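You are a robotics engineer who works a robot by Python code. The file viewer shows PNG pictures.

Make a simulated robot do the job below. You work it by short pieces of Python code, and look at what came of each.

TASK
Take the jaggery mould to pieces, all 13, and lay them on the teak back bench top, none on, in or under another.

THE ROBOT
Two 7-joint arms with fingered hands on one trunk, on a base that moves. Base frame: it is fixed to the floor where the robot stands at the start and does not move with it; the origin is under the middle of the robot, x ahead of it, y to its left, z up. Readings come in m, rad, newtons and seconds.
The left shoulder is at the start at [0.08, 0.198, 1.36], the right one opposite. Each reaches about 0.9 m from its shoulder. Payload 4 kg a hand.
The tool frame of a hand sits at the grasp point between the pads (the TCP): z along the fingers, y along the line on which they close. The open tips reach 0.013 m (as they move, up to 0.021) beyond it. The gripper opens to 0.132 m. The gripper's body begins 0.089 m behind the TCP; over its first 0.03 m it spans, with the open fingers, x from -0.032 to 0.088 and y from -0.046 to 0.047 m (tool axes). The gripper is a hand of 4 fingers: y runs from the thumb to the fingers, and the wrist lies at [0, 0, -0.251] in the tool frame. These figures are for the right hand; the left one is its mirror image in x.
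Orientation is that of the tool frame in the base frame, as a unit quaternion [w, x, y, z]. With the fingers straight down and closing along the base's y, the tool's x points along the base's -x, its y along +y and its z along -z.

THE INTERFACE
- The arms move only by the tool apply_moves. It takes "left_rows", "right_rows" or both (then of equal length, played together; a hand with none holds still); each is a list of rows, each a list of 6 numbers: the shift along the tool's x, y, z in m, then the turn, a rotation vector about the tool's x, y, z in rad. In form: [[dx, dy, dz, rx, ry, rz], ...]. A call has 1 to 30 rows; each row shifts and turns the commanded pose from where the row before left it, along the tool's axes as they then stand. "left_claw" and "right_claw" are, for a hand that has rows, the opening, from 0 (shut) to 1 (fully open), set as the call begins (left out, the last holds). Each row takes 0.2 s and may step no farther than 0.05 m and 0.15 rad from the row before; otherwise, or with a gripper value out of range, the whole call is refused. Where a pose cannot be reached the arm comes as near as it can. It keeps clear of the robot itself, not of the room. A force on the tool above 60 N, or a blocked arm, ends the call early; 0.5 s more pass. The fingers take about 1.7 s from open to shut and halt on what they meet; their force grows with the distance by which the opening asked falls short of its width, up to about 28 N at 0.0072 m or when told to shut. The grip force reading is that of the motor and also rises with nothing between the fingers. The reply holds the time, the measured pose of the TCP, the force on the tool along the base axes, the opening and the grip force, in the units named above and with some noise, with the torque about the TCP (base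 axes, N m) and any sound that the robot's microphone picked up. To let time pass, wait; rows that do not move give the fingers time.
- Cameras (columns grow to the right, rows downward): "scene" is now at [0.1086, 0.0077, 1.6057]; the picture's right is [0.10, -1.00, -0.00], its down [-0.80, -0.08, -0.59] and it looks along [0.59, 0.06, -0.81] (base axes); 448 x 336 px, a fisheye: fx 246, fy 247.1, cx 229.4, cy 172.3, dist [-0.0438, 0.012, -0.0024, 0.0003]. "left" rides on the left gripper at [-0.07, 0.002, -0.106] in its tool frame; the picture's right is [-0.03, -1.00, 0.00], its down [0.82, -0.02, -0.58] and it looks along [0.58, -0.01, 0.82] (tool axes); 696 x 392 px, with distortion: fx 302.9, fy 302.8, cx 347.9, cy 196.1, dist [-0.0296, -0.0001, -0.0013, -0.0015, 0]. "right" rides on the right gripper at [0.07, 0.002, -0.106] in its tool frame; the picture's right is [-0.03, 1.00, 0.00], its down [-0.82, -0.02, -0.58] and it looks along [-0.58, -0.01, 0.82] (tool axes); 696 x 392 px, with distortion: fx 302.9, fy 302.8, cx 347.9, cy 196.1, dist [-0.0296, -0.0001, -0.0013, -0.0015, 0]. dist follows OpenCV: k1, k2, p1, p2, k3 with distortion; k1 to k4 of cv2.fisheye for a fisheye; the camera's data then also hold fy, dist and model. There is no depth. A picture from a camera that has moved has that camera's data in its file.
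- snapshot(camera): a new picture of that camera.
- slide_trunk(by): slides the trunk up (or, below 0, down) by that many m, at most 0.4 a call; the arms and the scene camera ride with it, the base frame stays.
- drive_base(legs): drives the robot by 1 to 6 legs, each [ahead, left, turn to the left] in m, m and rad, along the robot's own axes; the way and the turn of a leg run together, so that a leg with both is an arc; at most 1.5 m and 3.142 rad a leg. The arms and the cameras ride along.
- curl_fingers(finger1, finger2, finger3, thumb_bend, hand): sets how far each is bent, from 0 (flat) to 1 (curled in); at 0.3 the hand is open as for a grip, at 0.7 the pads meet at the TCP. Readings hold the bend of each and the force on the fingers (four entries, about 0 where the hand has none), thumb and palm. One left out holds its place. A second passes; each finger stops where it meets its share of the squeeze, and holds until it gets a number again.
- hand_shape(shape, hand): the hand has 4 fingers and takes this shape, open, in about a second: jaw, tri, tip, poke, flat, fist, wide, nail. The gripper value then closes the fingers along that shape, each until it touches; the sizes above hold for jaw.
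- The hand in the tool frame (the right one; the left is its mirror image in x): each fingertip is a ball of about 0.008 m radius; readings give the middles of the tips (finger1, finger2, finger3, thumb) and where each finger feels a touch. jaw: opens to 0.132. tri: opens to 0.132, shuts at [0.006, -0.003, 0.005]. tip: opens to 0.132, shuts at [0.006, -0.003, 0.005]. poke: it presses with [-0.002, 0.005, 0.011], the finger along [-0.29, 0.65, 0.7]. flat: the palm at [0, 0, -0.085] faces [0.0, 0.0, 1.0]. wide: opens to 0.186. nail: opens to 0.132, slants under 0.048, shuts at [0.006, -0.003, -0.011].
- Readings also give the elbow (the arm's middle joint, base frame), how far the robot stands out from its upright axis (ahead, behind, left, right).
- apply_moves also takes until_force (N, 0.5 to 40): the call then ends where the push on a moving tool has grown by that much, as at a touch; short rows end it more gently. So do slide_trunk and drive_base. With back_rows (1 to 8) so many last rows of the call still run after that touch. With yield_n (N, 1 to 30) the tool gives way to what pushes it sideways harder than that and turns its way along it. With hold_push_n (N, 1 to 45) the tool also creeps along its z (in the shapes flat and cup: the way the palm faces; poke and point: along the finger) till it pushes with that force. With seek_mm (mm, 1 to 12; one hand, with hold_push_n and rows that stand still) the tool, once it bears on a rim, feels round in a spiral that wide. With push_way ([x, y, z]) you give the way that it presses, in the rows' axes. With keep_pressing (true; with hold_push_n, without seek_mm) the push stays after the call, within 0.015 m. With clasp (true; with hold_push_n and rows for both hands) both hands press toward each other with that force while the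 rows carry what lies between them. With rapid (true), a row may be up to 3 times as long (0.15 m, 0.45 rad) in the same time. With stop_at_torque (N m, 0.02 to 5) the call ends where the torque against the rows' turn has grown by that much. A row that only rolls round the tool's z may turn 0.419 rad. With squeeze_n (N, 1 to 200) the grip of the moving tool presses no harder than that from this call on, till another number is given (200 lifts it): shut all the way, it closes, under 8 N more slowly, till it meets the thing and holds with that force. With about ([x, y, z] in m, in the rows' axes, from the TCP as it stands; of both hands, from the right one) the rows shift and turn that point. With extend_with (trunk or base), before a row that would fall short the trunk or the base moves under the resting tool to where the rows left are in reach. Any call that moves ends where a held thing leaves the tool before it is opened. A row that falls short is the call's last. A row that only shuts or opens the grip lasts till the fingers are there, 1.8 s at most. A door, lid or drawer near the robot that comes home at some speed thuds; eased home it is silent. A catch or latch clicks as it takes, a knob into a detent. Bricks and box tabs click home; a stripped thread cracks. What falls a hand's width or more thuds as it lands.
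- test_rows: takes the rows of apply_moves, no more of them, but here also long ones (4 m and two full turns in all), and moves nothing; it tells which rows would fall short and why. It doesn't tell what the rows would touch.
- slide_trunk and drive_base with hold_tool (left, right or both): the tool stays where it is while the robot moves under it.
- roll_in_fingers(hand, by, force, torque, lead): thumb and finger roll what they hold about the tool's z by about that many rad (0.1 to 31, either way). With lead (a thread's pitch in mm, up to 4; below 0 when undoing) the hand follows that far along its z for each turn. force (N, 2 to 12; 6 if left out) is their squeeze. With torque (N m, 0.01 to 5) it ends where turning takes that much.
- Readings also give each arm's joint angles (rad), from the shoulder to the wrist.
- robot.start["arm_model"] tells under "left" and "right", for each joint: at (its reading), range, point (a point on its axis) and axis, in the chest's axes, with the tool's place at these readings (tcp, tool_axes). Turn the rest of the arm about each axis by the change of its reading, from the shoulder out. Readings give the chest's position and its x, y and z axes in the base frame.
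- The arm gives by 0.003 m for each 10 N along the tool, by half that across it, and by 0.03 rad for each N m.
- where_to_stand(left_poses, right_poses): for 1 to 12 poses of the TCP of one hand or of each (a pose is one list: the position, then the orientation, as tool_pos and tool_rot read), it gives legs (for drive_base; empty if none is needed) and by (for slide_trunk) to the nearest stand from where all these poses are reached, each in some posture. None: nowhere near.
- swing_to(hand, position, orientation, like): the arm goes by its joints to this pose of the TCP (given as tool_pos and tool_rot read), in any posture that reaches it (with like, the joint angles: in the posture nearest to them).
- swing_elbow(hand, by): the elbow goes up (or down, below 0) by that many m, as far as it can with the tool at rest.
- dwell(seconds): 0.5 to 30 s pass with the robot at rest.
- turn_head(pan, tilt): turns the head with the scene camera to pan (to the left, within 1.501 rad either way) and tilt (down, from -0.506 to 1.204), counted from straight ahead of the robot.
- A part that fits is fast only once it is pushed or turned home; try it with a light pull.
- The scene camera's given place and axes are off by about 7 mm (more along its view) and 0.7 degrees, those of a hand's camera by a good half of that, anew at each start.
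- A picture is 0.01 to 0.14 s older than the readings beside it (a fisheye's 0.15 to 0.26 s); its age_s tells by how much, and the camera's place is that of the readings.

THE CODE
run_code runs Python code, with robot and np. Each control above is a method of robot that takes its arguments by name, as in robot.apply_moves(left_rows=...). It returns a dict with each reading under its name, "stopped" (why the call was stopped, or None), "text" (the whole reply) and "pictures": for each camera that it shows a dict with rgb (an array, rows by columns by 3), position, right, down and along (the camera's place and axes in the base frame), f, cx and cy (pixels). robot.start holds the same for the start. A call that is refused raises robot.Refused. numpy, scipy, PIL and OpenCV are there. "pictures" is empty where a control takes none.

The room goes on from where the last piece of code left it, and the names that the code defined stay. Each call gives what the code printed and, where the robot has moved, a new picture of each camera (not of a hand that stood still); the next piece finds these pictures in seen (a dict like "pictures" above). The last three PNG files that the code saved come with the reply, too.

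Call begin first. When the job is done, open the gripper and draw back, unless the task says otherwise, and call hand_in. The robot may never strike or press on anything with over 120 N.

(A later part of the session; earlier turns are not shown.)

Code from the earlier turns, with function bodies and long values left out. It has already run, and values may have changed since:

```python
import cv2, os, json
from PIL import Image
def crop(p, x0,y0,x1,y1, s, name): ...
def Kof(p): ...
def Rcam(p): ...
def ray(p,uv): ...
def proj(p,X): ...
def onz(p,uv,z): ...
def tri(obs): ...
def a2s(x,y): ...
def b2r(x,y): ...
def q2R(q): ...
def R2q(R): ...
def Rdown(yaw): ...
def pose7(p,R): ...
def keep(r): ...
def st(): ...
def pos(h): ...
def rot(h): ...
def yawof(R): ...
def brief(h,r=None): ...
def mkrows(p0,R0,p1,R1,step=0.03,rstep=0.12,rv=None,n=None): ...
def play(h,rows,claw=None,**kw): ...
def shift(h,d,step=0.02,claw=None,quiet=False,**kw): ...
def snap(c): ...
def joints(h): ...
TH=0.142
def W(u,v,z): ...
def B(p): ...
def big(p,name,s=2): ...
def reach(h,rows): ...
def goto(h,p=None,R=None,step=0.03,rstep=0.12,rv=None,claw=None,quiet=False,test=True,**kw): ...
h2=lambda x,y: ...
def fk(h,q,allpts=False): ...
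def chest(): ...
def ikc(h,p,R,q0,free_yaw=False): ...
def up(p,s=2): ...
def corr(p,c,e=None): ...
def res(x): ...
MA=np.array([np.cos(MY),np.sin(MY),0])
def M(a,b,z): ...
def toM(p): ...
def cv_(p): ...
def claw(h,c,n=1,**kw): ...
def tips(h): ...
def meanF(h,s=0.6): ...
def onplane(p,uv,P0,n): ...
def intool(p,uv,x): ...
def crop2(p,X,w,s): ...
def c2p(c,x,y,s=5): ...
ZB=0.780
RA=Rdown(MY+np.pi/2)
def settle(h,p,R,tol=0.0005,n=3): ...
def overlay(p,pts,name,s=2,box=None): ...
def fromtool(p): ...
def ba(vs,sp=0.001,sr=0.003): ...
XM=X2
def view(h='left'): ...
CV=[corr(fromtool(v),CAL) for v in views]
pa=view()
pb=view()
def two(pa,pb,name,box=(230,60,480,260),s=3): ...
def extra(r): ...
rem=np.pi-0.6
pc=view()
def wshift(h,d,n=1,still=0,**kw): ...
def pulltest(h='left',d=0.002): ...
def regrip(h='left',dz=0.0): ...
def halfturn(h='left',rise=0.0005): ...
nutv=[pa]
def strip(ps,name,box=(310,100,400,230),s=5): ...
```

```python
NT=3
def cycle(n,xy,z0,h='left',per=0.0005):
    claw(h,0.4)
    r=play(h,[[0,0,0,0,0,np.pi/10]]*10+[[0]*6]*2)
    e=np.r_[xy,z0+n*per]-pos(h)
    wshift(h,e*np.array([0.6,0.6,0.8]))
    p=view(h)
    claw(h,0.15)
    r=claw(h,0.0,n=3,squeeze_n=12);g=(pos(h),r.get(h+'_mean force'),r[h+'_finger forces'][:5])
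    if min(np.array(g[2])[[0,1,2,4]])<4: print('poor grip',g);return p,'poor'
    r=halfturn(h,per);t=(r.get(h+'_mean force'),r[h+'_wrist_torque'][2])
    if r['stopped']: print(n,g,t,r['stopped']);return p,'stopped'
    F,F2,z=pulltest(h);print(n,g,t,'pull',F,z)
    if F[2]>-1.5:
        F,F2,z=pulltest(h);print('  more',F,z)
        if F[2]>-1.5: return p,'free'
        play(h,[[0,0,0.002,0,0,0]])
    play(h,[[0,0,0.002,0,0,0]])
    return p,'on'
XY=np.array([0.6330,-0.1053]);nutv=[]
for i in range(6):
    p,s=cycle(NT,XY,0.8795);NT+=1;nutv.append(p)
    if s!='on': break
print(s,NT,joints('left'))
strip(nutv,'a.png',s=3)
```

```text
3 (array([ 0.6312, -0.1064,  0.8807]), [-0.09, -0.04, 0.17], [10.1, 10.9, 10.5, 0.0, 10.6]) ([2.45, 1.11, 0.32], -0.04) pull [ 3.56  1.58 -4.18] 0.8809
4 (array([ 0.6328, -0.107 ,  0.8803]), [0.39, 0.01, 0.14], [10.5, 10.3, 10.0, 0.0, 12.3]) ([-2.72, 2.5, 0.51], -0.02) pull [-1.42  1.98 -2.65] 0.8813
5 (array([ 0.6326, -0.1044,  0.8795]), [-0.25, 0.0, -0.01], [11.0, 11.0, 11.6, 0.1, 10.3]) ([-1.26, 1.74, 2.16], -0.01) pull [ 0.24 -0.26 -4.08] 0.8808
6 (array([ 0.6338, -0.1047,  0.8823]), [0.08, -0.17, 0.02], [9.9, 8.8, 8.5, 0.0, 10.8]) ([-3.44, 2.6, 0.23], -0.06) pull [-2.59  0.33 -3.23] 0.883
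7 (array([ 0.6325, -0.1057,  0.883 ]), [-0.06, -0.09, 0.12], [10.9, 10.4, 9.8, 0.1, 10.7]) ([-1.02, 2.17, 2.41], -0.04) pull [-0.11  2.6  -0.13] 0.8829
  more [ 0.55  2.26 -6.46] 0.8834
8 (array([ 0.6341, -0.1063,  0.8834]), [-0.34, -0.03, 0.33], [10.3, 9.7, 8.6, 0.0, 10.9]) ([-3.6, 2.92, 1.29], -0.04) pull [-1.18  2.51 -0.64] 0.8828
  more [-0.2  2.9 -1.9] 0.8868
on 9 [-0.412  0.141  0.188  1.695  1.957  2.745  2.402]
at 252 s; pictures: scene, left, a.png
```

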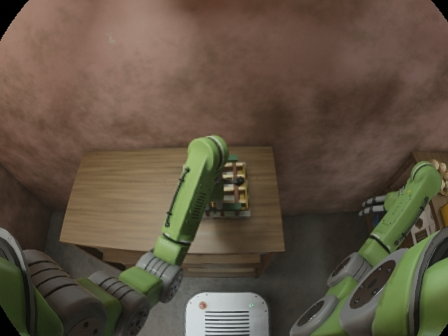

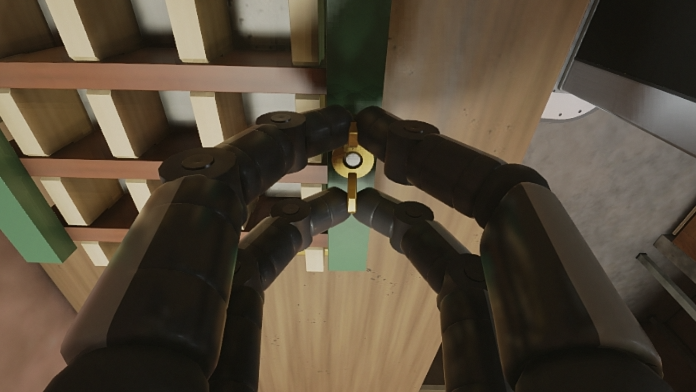

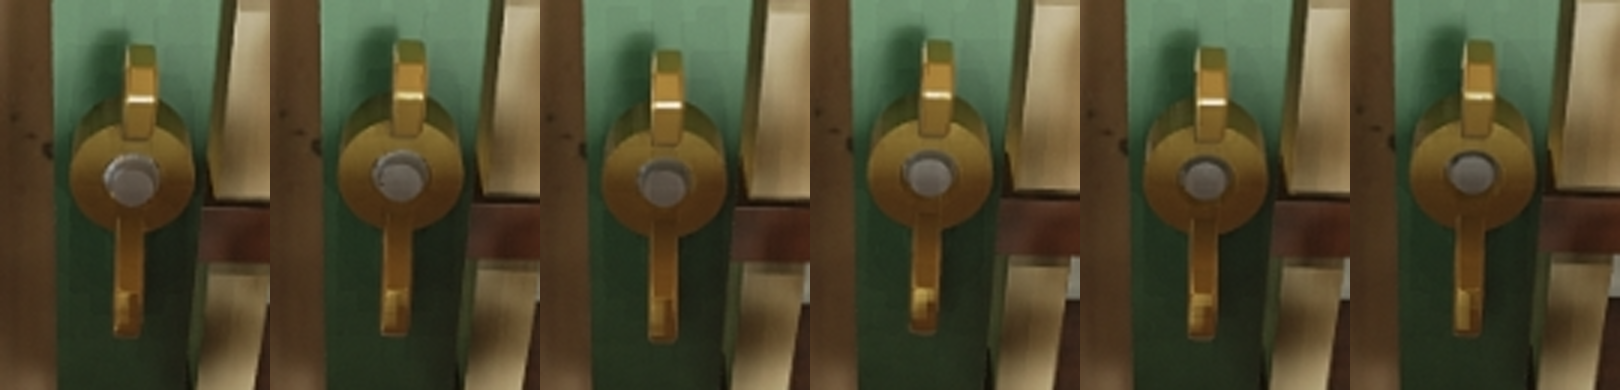

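```python
wshift('left',[0,0.0005,0])
up_=0
for i in range(10):
    r=play('left',[[0,0,-0.001,0,0,0]]+[[0]*6]*4);up_+=0.001;F=r['left_mean force'];print(pos('left'),F,r.get('left_touch'))
    if F[2]<-5: break
p=view();strip([nutv[-1],p],'a.png')
```

```text
[ 0.6332 -0.1047  0.8826] [-1.2, 2.97, -0.4] [[-0.0186, 0.0028, 0.006], [0.018, 0.002, 0.0054], [0.019, -0.0012, 0.0052], [-0.0174, -0.0015, 0.0052]]
[ 0.6332 -0.1047  0.8827] [-1.08, 2.64, -0.47] [[-0.0188, 0.0021, 0.0047], [0.0177, 0.002, 0.0053], [0.0192, -0.0014, 0.0054], [-0.0183, -0.002, 0.0043]]
[ 0.6312 -0.1065  0.884 ] [-0.37, 2.37, -1.62] [[-0.0185, 0.0017, 0.0049], [0.0181, 0.002, 0.0053], [0.0187, -0.0021, 0.0055], [-0.0183, -0.0021, 0.0047]]
[ 0.6318 -0.1047  0.8863] [-0.08, 1.18, -0.75] [[-0.0188, 0.0012, 0.0039], [0.0186, 0.0022, 0.005], [0.0191, -0.0019, 0.0048], [-0.0177, -0.0018, 0.0049]]
[ 0.6317 -0.1049  0.8864] [-0.39, 2.18, -0.71] [[-0.0176, 0.0025, 0.0046], [0.0181, 0.0026, 0.0045], [0.0184, -0.0018, 0.0049], [-0.0179, -0.0024, 0.0049]]
[ 0.6315 -0.1044  0.8871] [-0.6, 2.66, -1.8] [[-0.0172, 0.0018, 0.0043], [0.0176, 0.0017, 0.0051], [0.0181, -0.0019, 0.0048], [-0.0184, -0.0017, 0.0043]]
[ 0.6315 -0.1044  0.8876] [-0.46, 2.51, -1.89] [[-0.0184, 0.0022, 0.0052], [0.0168, 0.0026, 0.0054], [0.0183, -0.0025, 0.0051], [-0.0179, -0.0025, 0.0049]]
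[ 0.6327 -0.1054  0.8901] [-1.25, 2.97, -1.67] [[-0.0182, 0.0023, 0.005], [0.0174, 0.0024, 0.0057], [0.0179, -0.0021, 0.0054], [-0.0186, -0.0023, 0.0053]]
[ 0.6324 -0.1055  0.8904] [-0.98, 2.39, -1.7] [[-0.0181, 0.0015, 0.0047], [0.0179, 0.0018, 0.0047], [0.0181, -0.002, 0.0049], [-0.0178, -0.0024, 0.0046]]
[ 0.6356 -0.1056  0.8928] [0.26, 0.11, -0.22] [[-0.0182, 0.0019, 0.0046], [0.0185, 0.0015, 0.005], [0.0181, -0.0029, 0.005], [-0.0174, -0.0022, 0.0048]]
at 264 s; pictures: scene, left, a.png
```

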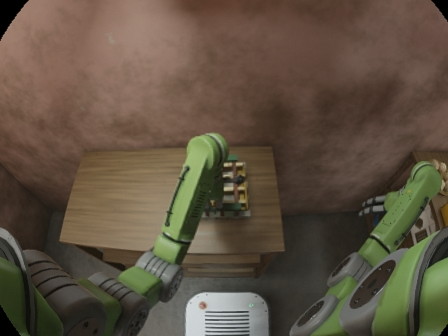

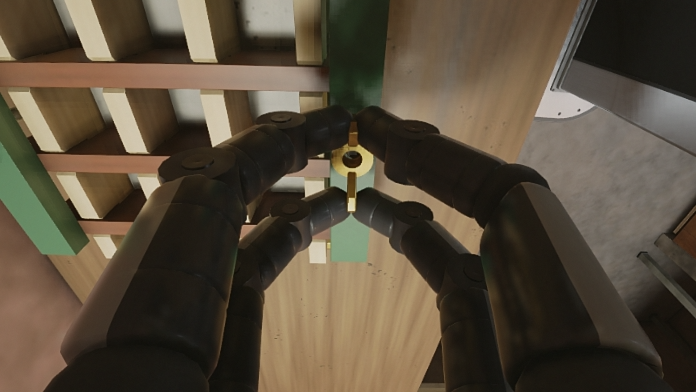

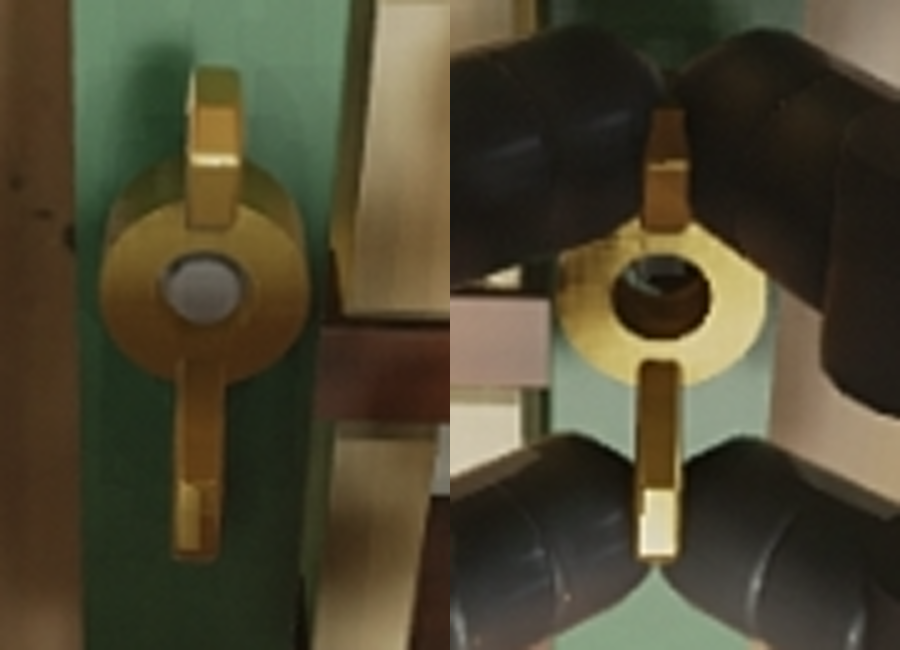

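```python
shift('left',[0,0,0.05],step=0.01)
for i,uv in [(4,(150,5)),(4,(237,232)),(4,(978,592)),(4,(1238,3)),(4,(400,587)),(5,(2,1337-784)),(5,(1005,1356-784)),(0,(115,3)),(0,(205,228)),(0,(1385,612))]:
    print(i,uv,B(onz(CV[i],h2(*uv),ZB)))
print(joints('left'))
Rn1=Rdown(TH+np.pi)
goto('left',W(0.535,-0.385,0.93),Rn1,rstep=0.14)
goto('left',W(0.535,-0.385,0.83),Rn1,step=0.02)
```

```text
t=265.6 left pos [ 0.6337 -0.1038  0.9428] yaw -1.394 z [-0.001 -0.004 -1.   ] F [0.1, 0.7, 0.4] T [0.01, -0.01, 0.01] gap 0.0001 gf 11.5 stop: None
4 (150, 5) [ 0.4728 -0.0586  0.78  ]
4 (237, 232) [ 0.4715 -0.1556  0.78  ]
4 (978, 592) [ 0.9198 -0.4252  0.78  ]
4 (1238, 3) [ 0.9199 -0.0467  0.78  ]
4 (400, 587) [ 0.4823 -0.4311  0.78  ]
5 (2, 553) [0.4707 0.3207 0.78  ]
5 (1005, 572) [ 0.476  -0.4262  0.78  ]
0 (115, 3) [ 0.5168 -0.4324  0.78  ]
0 (205, 228) [ 0.6129 -0.4346  0.78  ]
0 (1385, 612) [0.9173 0.3969 0.78  ]
[-0.407 -0.152  0.895  1.321  1.834  2.88   2.267]
t=268.5 left pos [ 0.5823 -0.3071  0.9318] yaw -3.004 z [-0.004  0.002 -1.   ] F [0.0, 0.0, -0.4] T [-0.03, -0.02, 0.02] gap 0.0001 gf 11.5 stop: None
t=270.2 left pos [ 0.5846 -0.3072  0.8275] yaw -3.002 z [ 0.002 -0.004 -1.   ] F [-0.4, -0.2, -0.2] T [0.01, 0.02, 0.01] gap 0.0001 gf 12.0 stop: None
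at 270 s; pictures: scene, left
```

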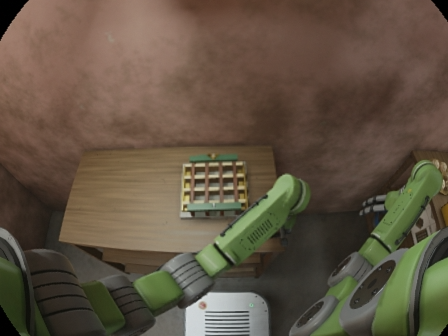

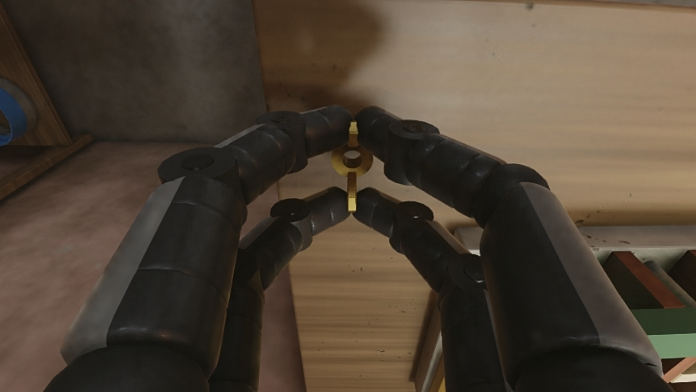

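```python
def setdown(h,zexp,f=2.0,over=0.008):
    z=pos(h)[2]
    if z>zexp+0.008: shift(h,[0,0,zexp+0.008-z],step=0.008,quiet=True)
    keep(robot.dwell(seconds=0.5))
    r=shift(h,[0,0,-(pos(h)[2]-zexp+over)],step=0.0015,until_force=f,quiet=True)
    F,T=meanF(h);print('setdown z',pos(h)[2],'F',F,T,'touched' if r['stopped'] else 'NO TOUCH')
    return bool(r['stopped'])
if setdown('left',0.802):
    claw('left',0.15);shift('left',[0,0,0.06],step=0.012)
```

```text
setdown z 0.8027 F [-0.2 -0.4 -0.6] [0.   0.01 0.04] touched
t=277.3 left pos [ 0.583  -0.3064  0.8625] yaw -3.002 z [ 0.004 -0.004 -1.   ] F [-0.7, 0.5, -0.3] T [0.01, -0.02, 0.01] gap 0.0176 gf 0.1 stop: None
at 277 s; pictures: scene, left
```

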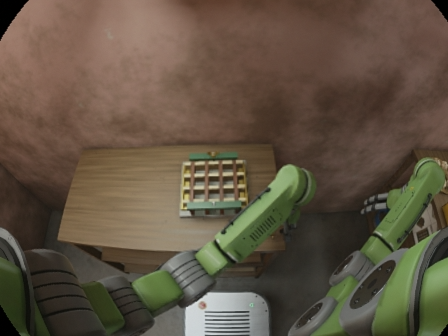

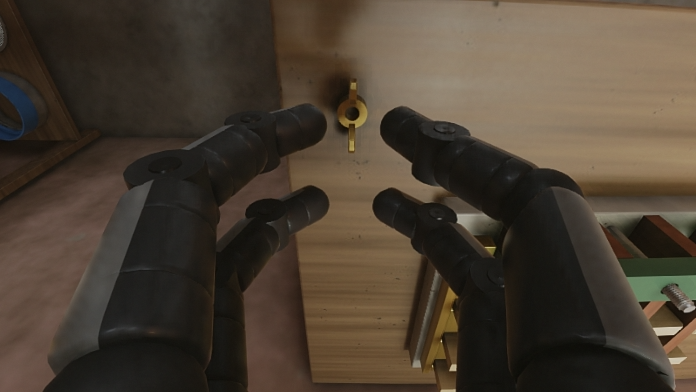

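```python
goto('left',W(0.55,-0.37,0.94),Rn1)
goto('left',M(0.0976,0,0.94),RA,rstep=0.14,claw=0.4)
goto('left',M(0.0976,0,0.895),RA,step=0.012)
print(joints('left'))
p=view()
overlay(p,list(XM.values())+[p['tool_pos']+p['tool_R']@t for t in tips('left')],'a.png',s=4,box=(220,60,480,280))
print(proj(p,XM['sf']))
```

```text
t=278.4 left pos [ 0.599  -0.2868  0.9397] yaw -2.993 z [-0.004 -0.    -1.   ] F [-0.5, 1.1, -0.1] T [0.0, 0.02, 0.0] gap 0.0176 gf 0.0 stop: None
t=281.2 left pos [ 0.8265 -0.0723  0.9414] yaw 1.739 z [ 0.004  0.007 -1.   ] F [0.6, -0.3, -0.5] T [-0.01, -0.03, -0.02] gap 0.0514 gf 0.1 stop: None
t=282.5 left pos [ 0.8237 -0.0699  0.8949] yaw 1.751 z [ 0.001 -0.008 -1.   ] F [-0.1, 0.7, 0.1] T [-0.01, 0.01, 0.0] gap 0.0514 gf 0.0 stop: None
[-0.267  0.686  0.422  0.536  2.482  2.011 -0.365]
[[352.2678 146.5515]]
at 283 s; pictures: scene, left, a.png
```

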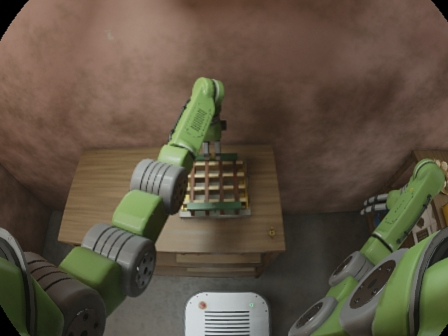

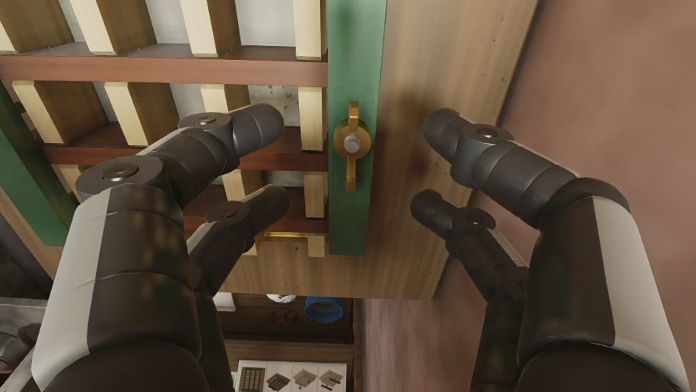

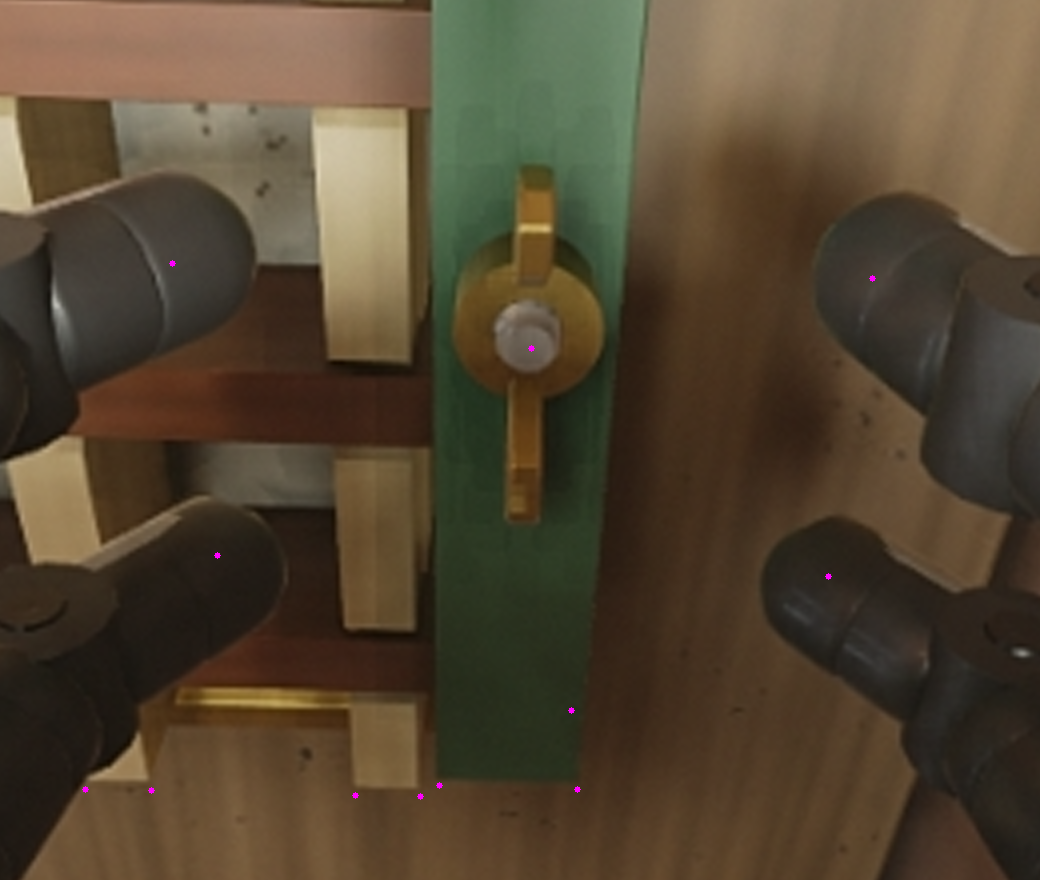

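```python
def pulltest2(h='left'):
    z0=pos(h)[2];n=0
    for i in range(4):
        r=play(h,[[0,0,-0.001,0,0,0]]*2+[[0]*6]*5);n+=1;F=np.array(r[h+'_mean force'])
        if F[2]<-3.5:
            play(h,[[0,0,0.002,0,0,0]]*n);return 'on',F,pos(h)[2]-z0
    return 'free',F,pos(h)[2]-z0
def cycle(n,xy,z0,h='left',per=0.0005,first=False):
    if not first:
        claw(h,0.4)
        r=play(h,[[0,0,0,0,0,np.pi/10]]*10+[[0]*6]*2)
        e=np.r_[xy,z0+n*per]-pos(h)
        wshift(h,e*np.array([0.4,0.4,0.6]))
    p=view(h)
    claw(h,0.15)
    r=claw(h,0.0,n=3,squeeze_n=12);g=(pos(h),r.get(h+'_mean force'),r[h+'_finger forces'][:5])
    if min(np.array(g[2])[[0,1,2,4]])<4: print('poor grip',g);return p,'poor'
    r=halfturn(h,per);t=(r.get(h+'_mean force'),r[h+'_wrist_torque'][2])
    if r['stopped']: print(n,g,t,r['stopped']);return p,'stopped'
    s,F,dz=pulltest2(h);print(n,g,t,'pull',s,F,round(dz,4))
    return p,s
Xs=onz(p,(220+528/4,60+343/4),0.8705);print(toM(Xs),p['tool_R'].T@(Xs-p['tool_pos']))
XY=Xs[:2]
goto('left',np.r_[XY,0.8795],RA,step=0.006)
nutv=[];NT=0
for i in range(3):
    p,s=cycle(NT,XY,0.8795,first=(NT==0));NT+=1;nutv.append(p)
    if s!='on': break
strip(nutv,'a.png',s=4)
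```

```text
[0.0974 0.0008 0.8705] [-0.0007 -0.0004  0.0248]
t=284.0 left pos [ 0.8227 -0.0689  0.8786] yaw 1.751 z [-0.002  0.001 -1.   ] F [-0.5, 0.1, 0.0] T [0.01, 0.0, 0.04] gap 0.0514 gf 0.1 stop: None
0 (array([ 0.8225, -0.0689,  0.8781]), [-0.45, -0.32, 0.18], [12.1, 10.9, 10.4, 0.1, 12.2]) ([-0.61, -5.06, 0.29], -0.04) pull on [ 1.97 -5.14 -8.24] 0.0011
1 (array([ 0.8246, -0.0698,  0.8801]), [-0.83, -0.14, 0.17], [11.5, 12.0, 11.4, 0.0, 9.9]) ([-2.03, -3.05, 0.38], -0.04) pull on [ 1.6  -4.42 -6.37] 0.0012
2 (array([ 0.8245, -0.0712,  0.8789]), [-0.35, -0.09, 0.15], [11.0, 10.5, 9.8, 0.1, 11.1]) ([-2.74, -5.47, 0.17], -0.03) pull on [ 0.1  -4.21 -6.99] 0.0003
at 331 s; pictures: scene, left, a.png
```

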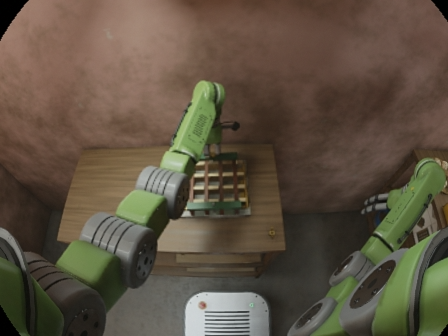

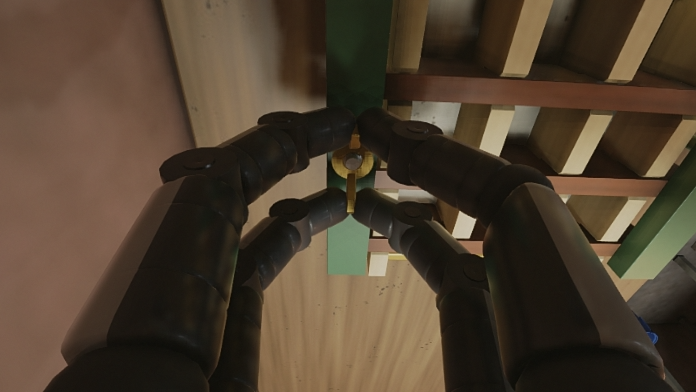

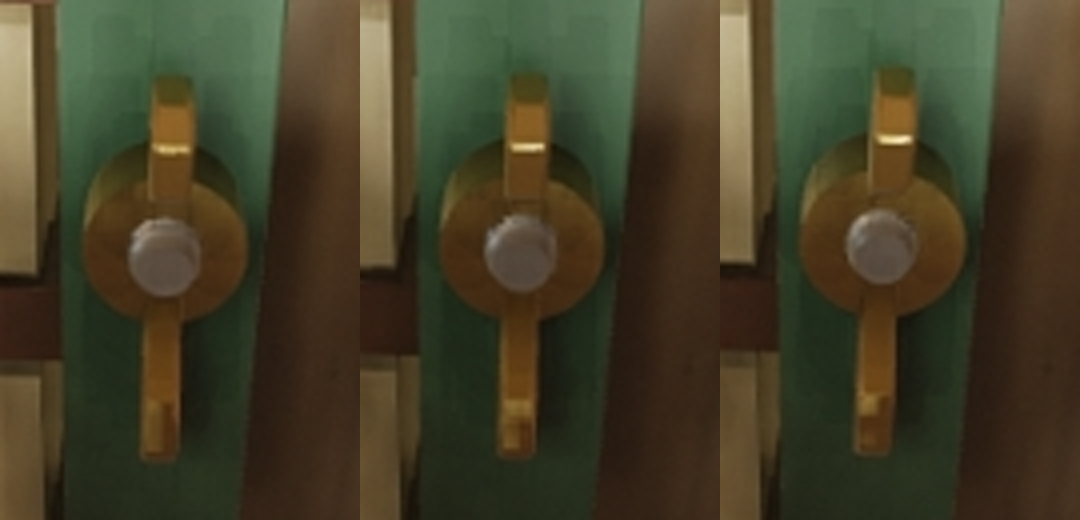

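```python
def pulltest2(h='left'):
    F=np.array(st().get(h+'_mean force',[0,0,0]));d=np.array([F[0],F[1],0])*0.00018
    wshift(h,d)
    z0=pos(h)[2];n=0
    for i in range(4):
        r=play(h,[[0,0,-0.001,0,0,0]]*2+[[0]*6]*5);n+=1;F=np.array(r[h+'_mean force'])
        if F[2]<-3.5:
            dz=pos(h)[2]-z0
            play(h,[[0,0,0.002,0,0,0]]*n);wshift(h,-d*0.5);return 'on',F,dz
    return 'free',F,pos(h)[2]-z0
XY=XY+np.array([0,-0.0006]);nutv=[]
for i in range(7):
    p,s=cycle(NT,XY,0.8795);NT+=1;nutv.append(p)
    if s!='on': break
strip(nutv,'a.png',s=2)
```

```text
3 (array([ 0.8257, -0.0704,  0.8808]), [0.35, 0.09, 0.21], [11.1, 10.2, 9.5, 0.0, 12.5]) ([-6.57, 0.66, 1.74], -0.06) pull on [-0.91 -1.51 -6.45] 0.0018
4 (array([ 0.8239, -0.0688,  0.8819]), [-0.12, 0.02, -0.01], [10.2, 10.7, 10.3, 0.0, 9.9]) ([-1.41, -3.99, 0.54], -0.04) pull on [-1.42 -3.05 -4.79] 0.0005
5 (array([ 0.8245, -0.0701,  0.8798]), [-0.12, -0.23, 0.17], [10.4, 10.3, 9.8, 0.0, 10.1]) ([-1.41, 0.79, 0.03], -0.02) pull on [-0.78 -0.98 -3.51] 0.0003
6 (array([ 0.8248, -0.0699,  0.8817]), [0.69, 0.19, -0.08], [10.1, 11.5, 11.7, 0.1, 11.7]) ([-0.61, -0.19, 0.16], -0.02) pull on [-1.2  -0.38 -7.56] 0.0012
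7 (array([ 0.8256, -0.0707,  0.8829]), [0.2, 0.11, -0.01], [10.5, 9.5, 9.7, 0.0, 11.0]) ([-3.37, 1.2, 0.9], -0.05) pull on [-0.78 -1.54 -9.48] 0.0021
8 (array([ 0.8241, -0.0707,  0.8821]), [-0.3, -0.28, 0.49], [10.3, 11.3, 9.7, 0.0, 10.2]) ([-0.17, 0.0, 0.0], -0.03) pull free [-0.31  0.   -0.28] 0.0084
at 439 s; pictures: scene, left, a.png
```

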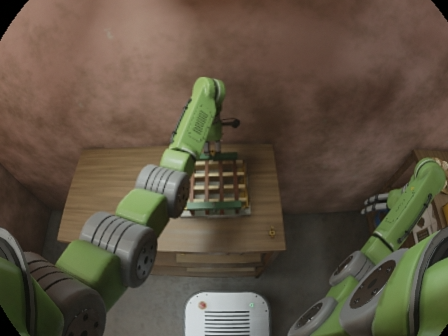

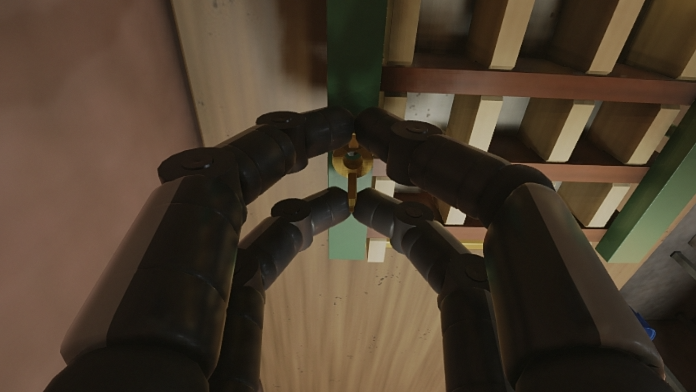

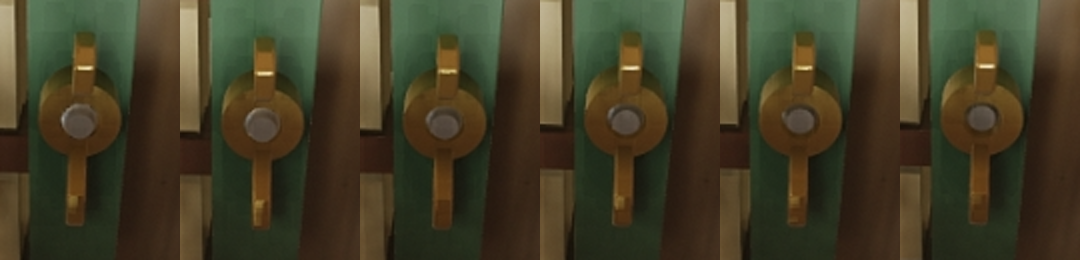

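```python
shift('left',[0,0,0.012],step=0.003);shift('left',[0,0,0.04],step=0.012)
goto('left',W(0.53,-0.32,0.94),Rn1,rstep=0.14)
goto('left',W(0.53,-0.32,0.83),Rn1,step=0.02)
if setdown('left',0.802):
    claw('left',0.13);shift('left',[0,0,0.07],step=0.012)
```

```text
t=439.6 left pos [ 0.824  -0.0715  0.905 ] yaw -1.389 z [-0.004  0.001 -1.   ] F [0.3, 0.8, 0.0] T [-0.01, 0.01, 0.01] gap 0.0015 gf 11.7 stop: None
t=441.0 left pos [ 0.8248 -0.0717  0.9463] yaw -1.391 z [-0.003 -0.    -1.   ] F [-0.2, -0.7, -1.4] T [0.01, -0.01, -0.01] gap 0.0015 gf 12.1 stop: None
t=444.0 left pos [ 0.5712 -0.2398  0.9364] yaw -2.999 z [ 0.004  0.004 -1.   ] F [0.9, 0.1, -0.6] T [-0.01, 0.01, 0.02] gap 0.0011 gf 12.0 stop: None
t=445.5 left pos [ 0.5688 -0.2437  0.8307] yaw -2.999 z [-0.002 -0.    -1.   ] F [0.3, -0.8, 0.5] T [0.02, -0.01, -0.03] gap 0.0009 gf 12.1 stop: None
setdown z 0.8031 F [-0.3  0.3 -0.4] [0.   0.02 0.03] touched
t=452.9 left pos [ 0.5678 -0.2453  0.8734] yaw -2.999 z [ 0.  0. -1.] F [-0.8, -0.4, 0.3] T [0.0, 0.0, 0.02] gap 0.0177 gf 0.0 stop: None
at 453 s; pictures: scene, left
```

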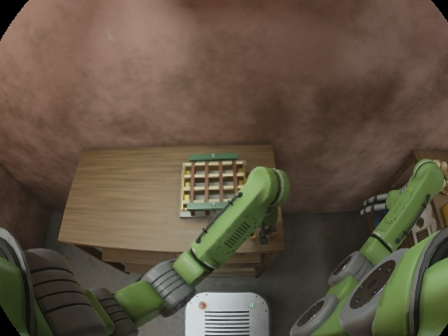

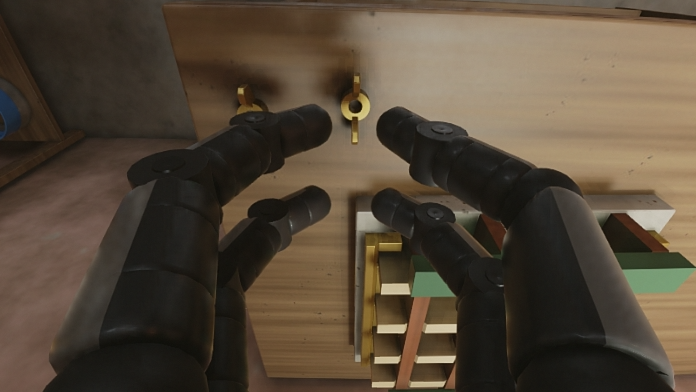

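```python
goto('left',W(0.54,-0.30,0.93),Rn1)
goto('left',M(-0.0976,0,0.93),RA,rstep=0.14,claw=0.27)
goto('left',M(-0.0976,0,0.875),RA,step=0.012)
p=view()
overlay(p,list(XM.values())+[p['tool_pos']+p['tool_R']@t for t in tips('left')],'a.png',s=4,box=(220,60,480,300))
```

```text
t=454.0 left pos [ 0.5787 -0.2192  0.9306] yaw -2.999 z [ 0.    -0.002 -1.   ] F [0.7, 0.7, 0.8] T [0.05, -0.01, -0.03] gap 0.0177 gf 0.0 stop: None
t=456.6 left pos [ 0.6314 -0.1041  0.9283] yaw 1.746 z [-0.008 -0.004 -1.   ] F [-0.3, -0.2, -0.5] T [-0.01, -0.04, -0.03] gap 0.036 gf 0.2 stop: None
t=458.0 left pos [ 0.6311 -0.1044  0.8758] yaw 1.758 z [ 0.005  0.003 -1.   ] F [0.2, -0.8, 0.5] T [0.0, 0.0, 0.0] gap 0.036 gf 0.1 stop: None
at 458 s; pictures: scene, left, a.png
```

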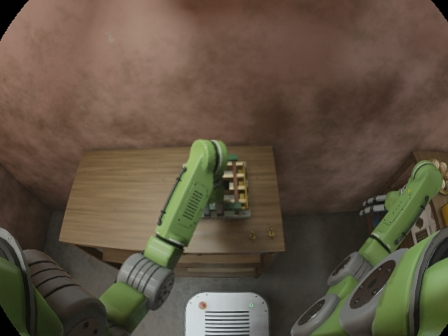

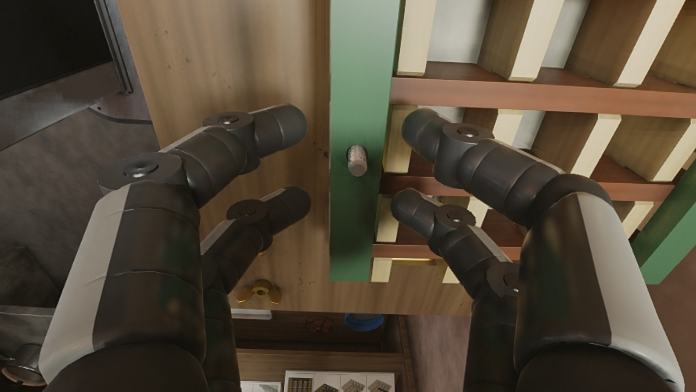

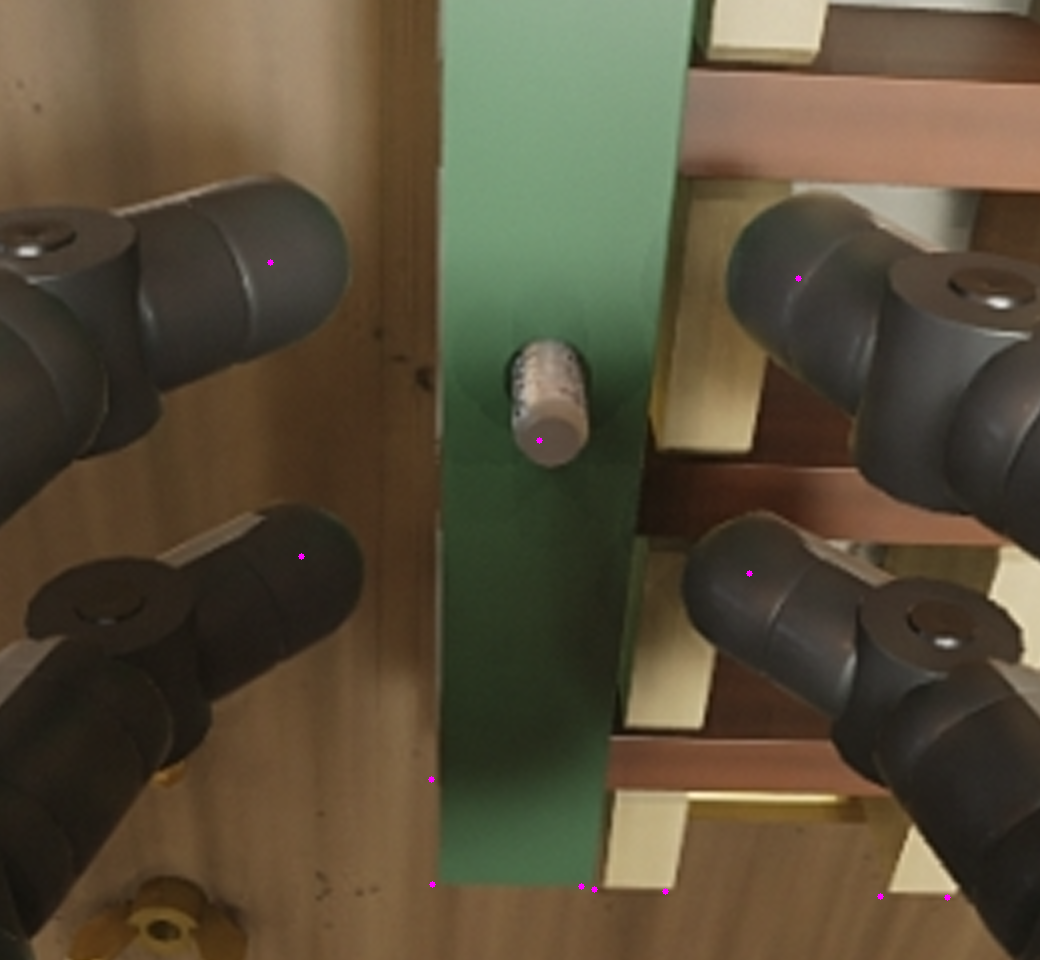

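```python
wshift('left',MA*0.0013)
r=shift('left',[0,0,-0.02],step=0.001,until_force=2.0);print(r.get('left_touch'))
print(meanF('left'),pos('left'),toM(pos('left')))
r=claw('left',0.0,n=4,squeeze_n=14);brief('left');print(r['left_finger forces'],r.get('left_touch'),r.get('left_mean force'),tips('left'))
```

```text
t=463.2 left pos [ 0.634  -0.1025  0.8563] yaw 1.755 z [ 0.007  0.002 -1.   ] F [-0.7, -1.0, 2.7] T [0.01, -0.09, -0.01] gap 0.036 gf 0.0 stop: None
[None, None, [0.0196, -0.0253, 0.0133], None]
(array([-0.4,  0. ,  2.4]), array([-0.04, -0.06, -0.01])) [ 0.6338 -0.1025  0.8559] [-0.0957  0.0022  0.8559]
t=465.5 left pos [ 0.6322 -0.1044  0.8554] yaw 1.758 z [ 0.004  0.005 -1.   ] F [-1.2, -0.5, 1.5] T [0.0, 0.0, -0.03] gap 0.0211 gf 13.4 stop: None
[13.0, 12.5, 11.2, 0.0, 13.5, 0.1] [[-0.0183, 0.0123, 0.0054], [0.0181, 0.0119, 0.0048], [0.0182, -0.012, 0.0043], [-0.0183, -0.0127, 0.0055]] [-0.36, -0.13, 2.19] [[-0.0186  0.0167  0.0051]
 [ 0.0178  0.0168  0.0054]
 [ 0.0192 -0.0171  0.0043]
 [-0.0182 -0.0169  0.0042]]
at 466 s; pictures: scene, left
```

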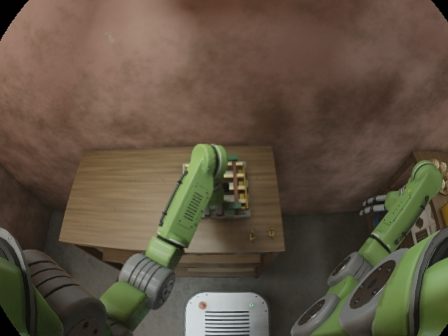

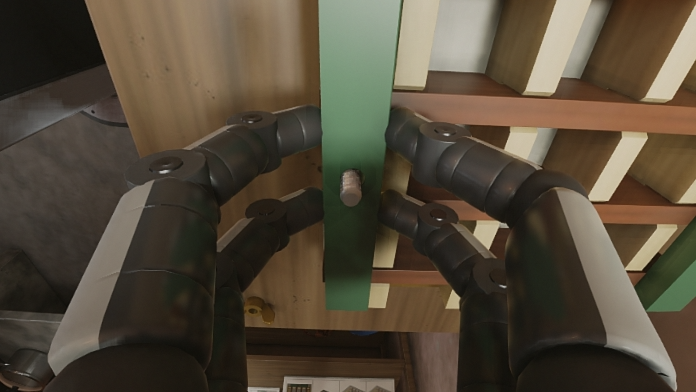

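```python
def liftout(h,total,step=0.004,lim=9,relieve=0.00012,verbose=True):
    done=0
    while done<total-1e-6:
        r=play(h,[[float(v) for v in rot(h).T@np.array([0,0,step/2])]+[0,0,0]]*2+[[0]*6]*2);done+=step
        F=np.array(r.get(h+'_mean force',r[h+'_contact_force']))
        if verbose: print('  lift',round(done,3),toM(pos(h)),F,r[h+'_wrist_torque'],r[h+'_finger_gap'],r[h+'_finger_force'],r['stopped'] or '')
        if r['stopped'] or F[2]<-lim: return False
        if np.hypot(F[0],F[1])>1.5: wshift(h,np.array([F[0],F[1],0])*relieve)
    return True
ok=liftout('left',0.036)
if ok: shift('left',[0,0,0.03],step=0.01)
```

```text
lift 0.004 [-0.0955  0.0012  0.8575] [-3.76  0.21 -2.41] [0.01, 0.04, 0.0] 0.0213 14.1 
  lift 0.008 [-0.0952  0.0011  0.8636] [-0.14  0.27 -0.66] [-0.02, -0.02, 0.0] 0.0213 13.4 
  lift 0.012 [-0.097   0.0001  0.8673] [-0.02 -0.28 -0.33] [-0.01, -0.01, -0.01] 0.0213 13.4 
  lift 0.016 [-0.0962  0.0017  0.8713] [ 0.37  0.04 -0.24] [-0.01, 0.0, 0.02] 0.0212 14.0 
  lift 0.02 [-0.096   0.0006  0.8761] [ 0.33 -0.2  -0.68] [-0.01, -0.04, 0.01] 0.0212 14.0 
  lift 0.024 [-0.0966  0.0012  0.8792] [-1.48 -0.08 -1.17] [0.0, 0.01, 0.01] 0.0212 14.5 
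  lift 0.028 [-0.0962  0.001   0.8836] [-0.28  0.43 -0.25] [-0.02, 0.0, 0.0] 0.0212 13.8 
  lift 0.032 [-0.0965  0.0014  0.8866] [ 0.01  0.02 -0.14] [0.01, -0.01, 0.01] 0.0212 13.5 
  lift 0.036 [-0.0963  0.0007  0.892 ] [ 0.16  0.41 -0.12] [-0.02, 0.0, -0.02] 0.0212 13.7 
t=475.7 left pos [ 0.6331 -0.1047  0.9204] yaw 1.758 z [ 0.007  0.002 -1.   ] F [-0.1, 0.6, -0.3] T [0.0, -0.01, 0.0] gap 0.0212 gf 14.2 stop: None
at 476 s; pictures: scene, left
```

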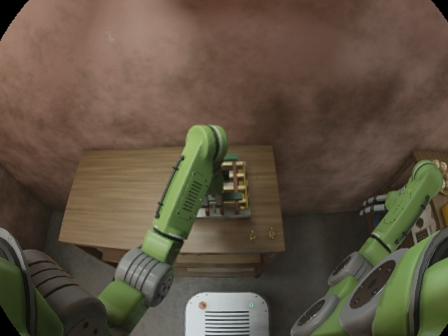

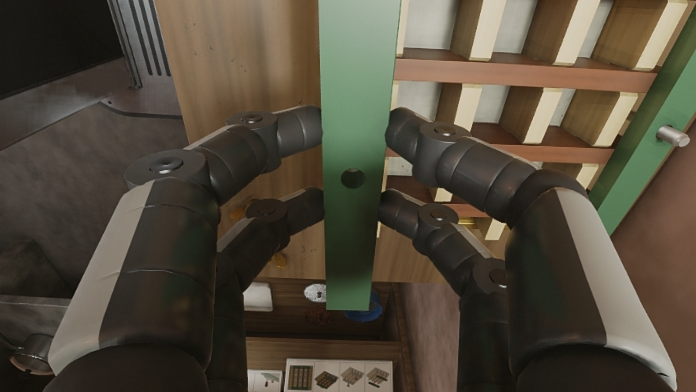

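```python
Rb=Rdown(TH+np.pi/2)
goto('left',W(0.52,-0.165,0.92),Rb,step=0.02)
goto('left',W(0.52,-0.165,0.815),Rb,step=0.015)
if setdown('left',0.794):
    claw('left',0.25);shift('left',[0,0,0.12],step=0.015)
```

```text
t=477.3 left pos [ 0.5393 -0.0915  0.9218] yaw 1.708 z [-0.003 -0.    -1.   ] F [-0.1, 0.3, 0.1] T [0.02, 0.01, 0.0] gap 0.0212 gf 14.4 stop: None
t=479.2 left pos [ 0.5382 -0.0876  0.8143] yaw 1.708 z [-0.002  0.004 -1.   ] F [-0.1, -0.4, -1.0] T [0.0, -0.01, -0.01] gap 0.0212 gf 14.1 stop: None
setdown z 0.7937 F [-0.3  1.5 -0.2] [0.02 0.01 0.03] touched
t=486.7 left pos [ 0.5363 -0.0867  0.9156] yaw 1.710 z [ 0.001  0.004 -1.   ] F [-0.3, 0.1, -0.1] T [0.04, 0.01, -0.03] gap 0.0347 gf 0.1 stop: None
at 487 s; pictures: scene, left
```

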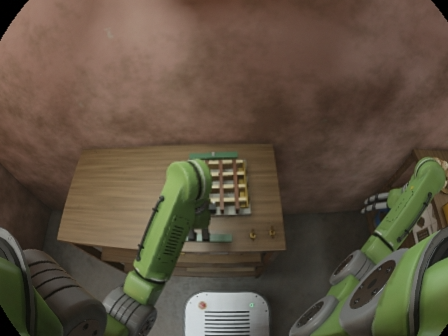

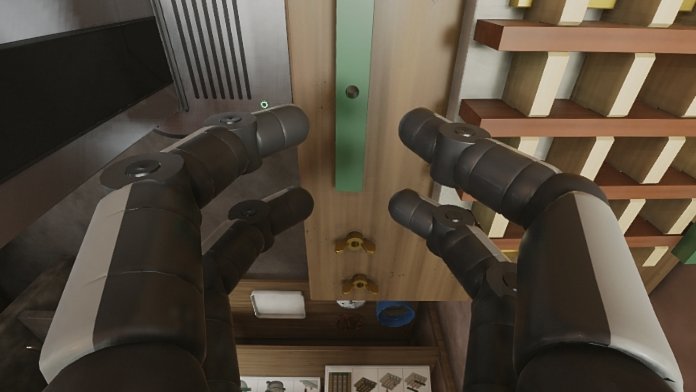

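```python
goto('left',W(0.53,-0.165,0.93),RA,claw=0.27)
goto('left',M(0.098,0.0005,0.93),RA)
goto('left',M(0.098,0.0005,0.875),RA,step=0.012)
p=view()
overlay(p,list(XM.values())+[p['tool_pos']+p['tool_R']@t for t in tips('left')],'a.png',s=4,box=(220,60,480,300))
```

```text
t=487.4 left pos [ 0.548  -0.0886  0.9266] yaw 1.748 z [-0.001 -0.004 -1.   ] F [0.1, 0.4, -1.0] T [0.01, -0.03, 0.0] gap 0.0359 gf 0.1 stop: None
t=490.0 left pos [ 0.8266 -0.0674  0.9339] yaw 1.756 z [-0.003 -0.003 -1.   ] F [0.0, -0.3, 0.3] T [0.01, 0.05, 0.0] gap 0.0363 gf 0.1 stop: None
t=491.6 left pos [ 0.8234 -0.0689  0.8745] yaw 1.748 z [ 0.006  0.    -1.   ] F [-0.3, 0.5, 0.2] T [0.02, -0.02, -0.01] gap 0.0363 gf 0.1 stop: None
at 492 s; pictures: scene, left, a.png
```

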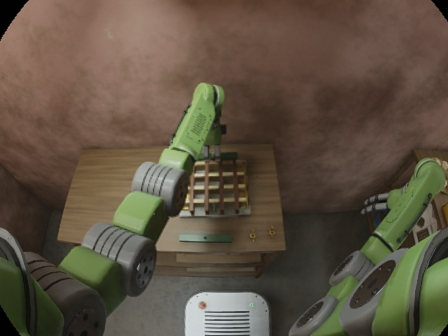

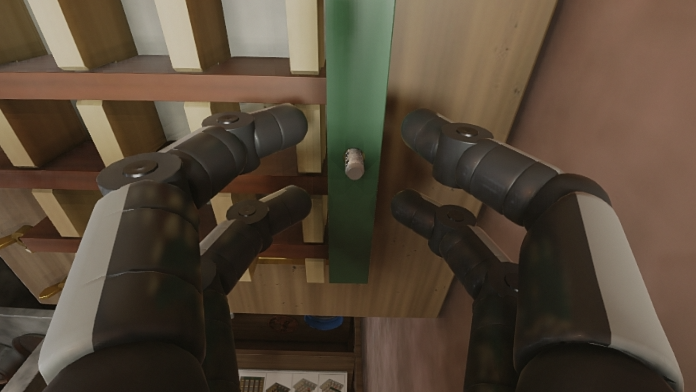

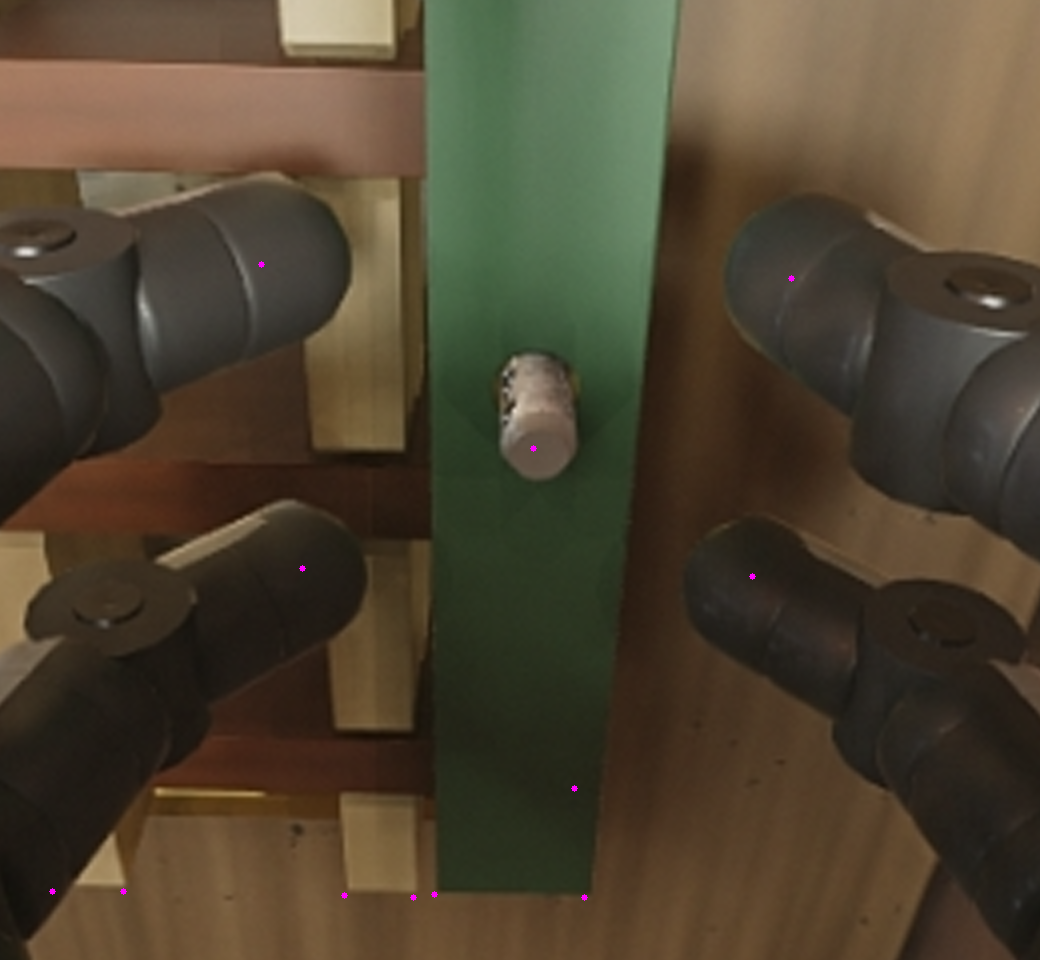

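```python
r=shift('left',[0,0,-0.0205],step=0.001,until_force=2.0);print(r.get('left_touch'))
print(meanF('left'),pos('left'),toM(pos('left')))
r=claw('left',0.0,n=4,squeeze_n=14);brief('left');print(r['left_finger forces'],r.get('left_touch'),r.get('left_mean force'))
if 0.018<r['left_finger_gap']<0.025:
    ok=liftout('left',0.036)
    if ok: shift('left',[0,0,0.035],step=0.01)
```

```text
t=496.6 left pos [ 0.8241 -0.0712  0.8566] yaw 1.748 z [ 0.006  0.    -1.   ] F [-1.1, -0.5, 0.2] T [0.0, 0.01, 0.03] gap 0.0364 gf 0.0 stop: stopped in row 20 (left hand): the force on the tool changed by as much as was asked; the commanded pose now lies on the row's line, as far along as the tool got
None
(array([0.1, 0.1, 0.3]), array([0.  , 0.01, 0.01])) [ 0.8235 -0.0693  0.8564] [0.0969 0.0012 0.8564]
t=499.8 left pos [ 0.8228 -0.0705  0.857 ] yaw 1.748 z [ 0.006  0.    -1.   ] F [-0.1, -0.6, -1.4] T [0.03, 0.01, -0.03] gap 0.0212 gf 14.4 stop: None
[12.1, 12.0, 11.9, 0.1, 12.4, 0.1] [[-0.0176, 0.013, 0.0046], [0.018, 0.012, 0.0043], [0.0177, -0.0122, 0.0042], [-0.0184, -0.0107, 0.0049]] [-0.05, 0.03, -0.04]
  lift 0.004 [0.0986 0.0015 0.8604] [ 0.09 -0.17  0.02] [0.0, 0.02, 0.02] 0.0212 14.2 
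  lift 0.008 [0.0968 0.0002 0.8655] [ 0.19 -0.11 -0.34] [-0.04, 0.02, -0.01] 0.0212 13.7 
  lift 0.012 [ 0.0973 -0.0001  0.8679] [ 0.09  0.31 -0.24] [0.01, 0.04, 0.02] 0.0212 13.3 
  lift 0.016 [0.0966 0.0009 0.8725] [-0.44  0.8  -1.08] [0.03, 0.0, 0.0] 0.0212 13.9 
  lift 0.02 [0.0978 0.0001 0.8752] [-0.07  1.58 -0.83] [0.03, 0.04, -0.02] 0.0212 13.4 
  lift 0.024 [ 0.0967 -0.0004  0.88  ] [ 0.66  0.18 -0.54] [-0.01, -0.01, -0.01] 0.0212 13.7 
  lift 0.028 [ 0.0966 -0.0002  0.8841] [ 0.06 -0.34 -0.48] [0.0, 0.0, 0.01] 0.0212 14.2 
  lift 0.032 [0.0981 0.0006 0.8882] [ 0.09  0.1  -0.41] [-0.01, 0.01, -0.01] 0.0212 13.8 
  lift 0.036 [0.0968 0.0005 0.8917] [ 0.06 -0.09 -0.06] [-0.03, 0.01, 0.05] 0.0212 13.8 
t=509.8 left pos [ 0.8224 -0.0703  0.9283] yaw 1.748 z [ 0.006  0.    -1.   ] F [0.8, 1.7, -0.8] T [-0.01, 0.03, -0.02] gap 0.0212 gf 14.0 stop: None
at 510 s; pictures: scene, left
```

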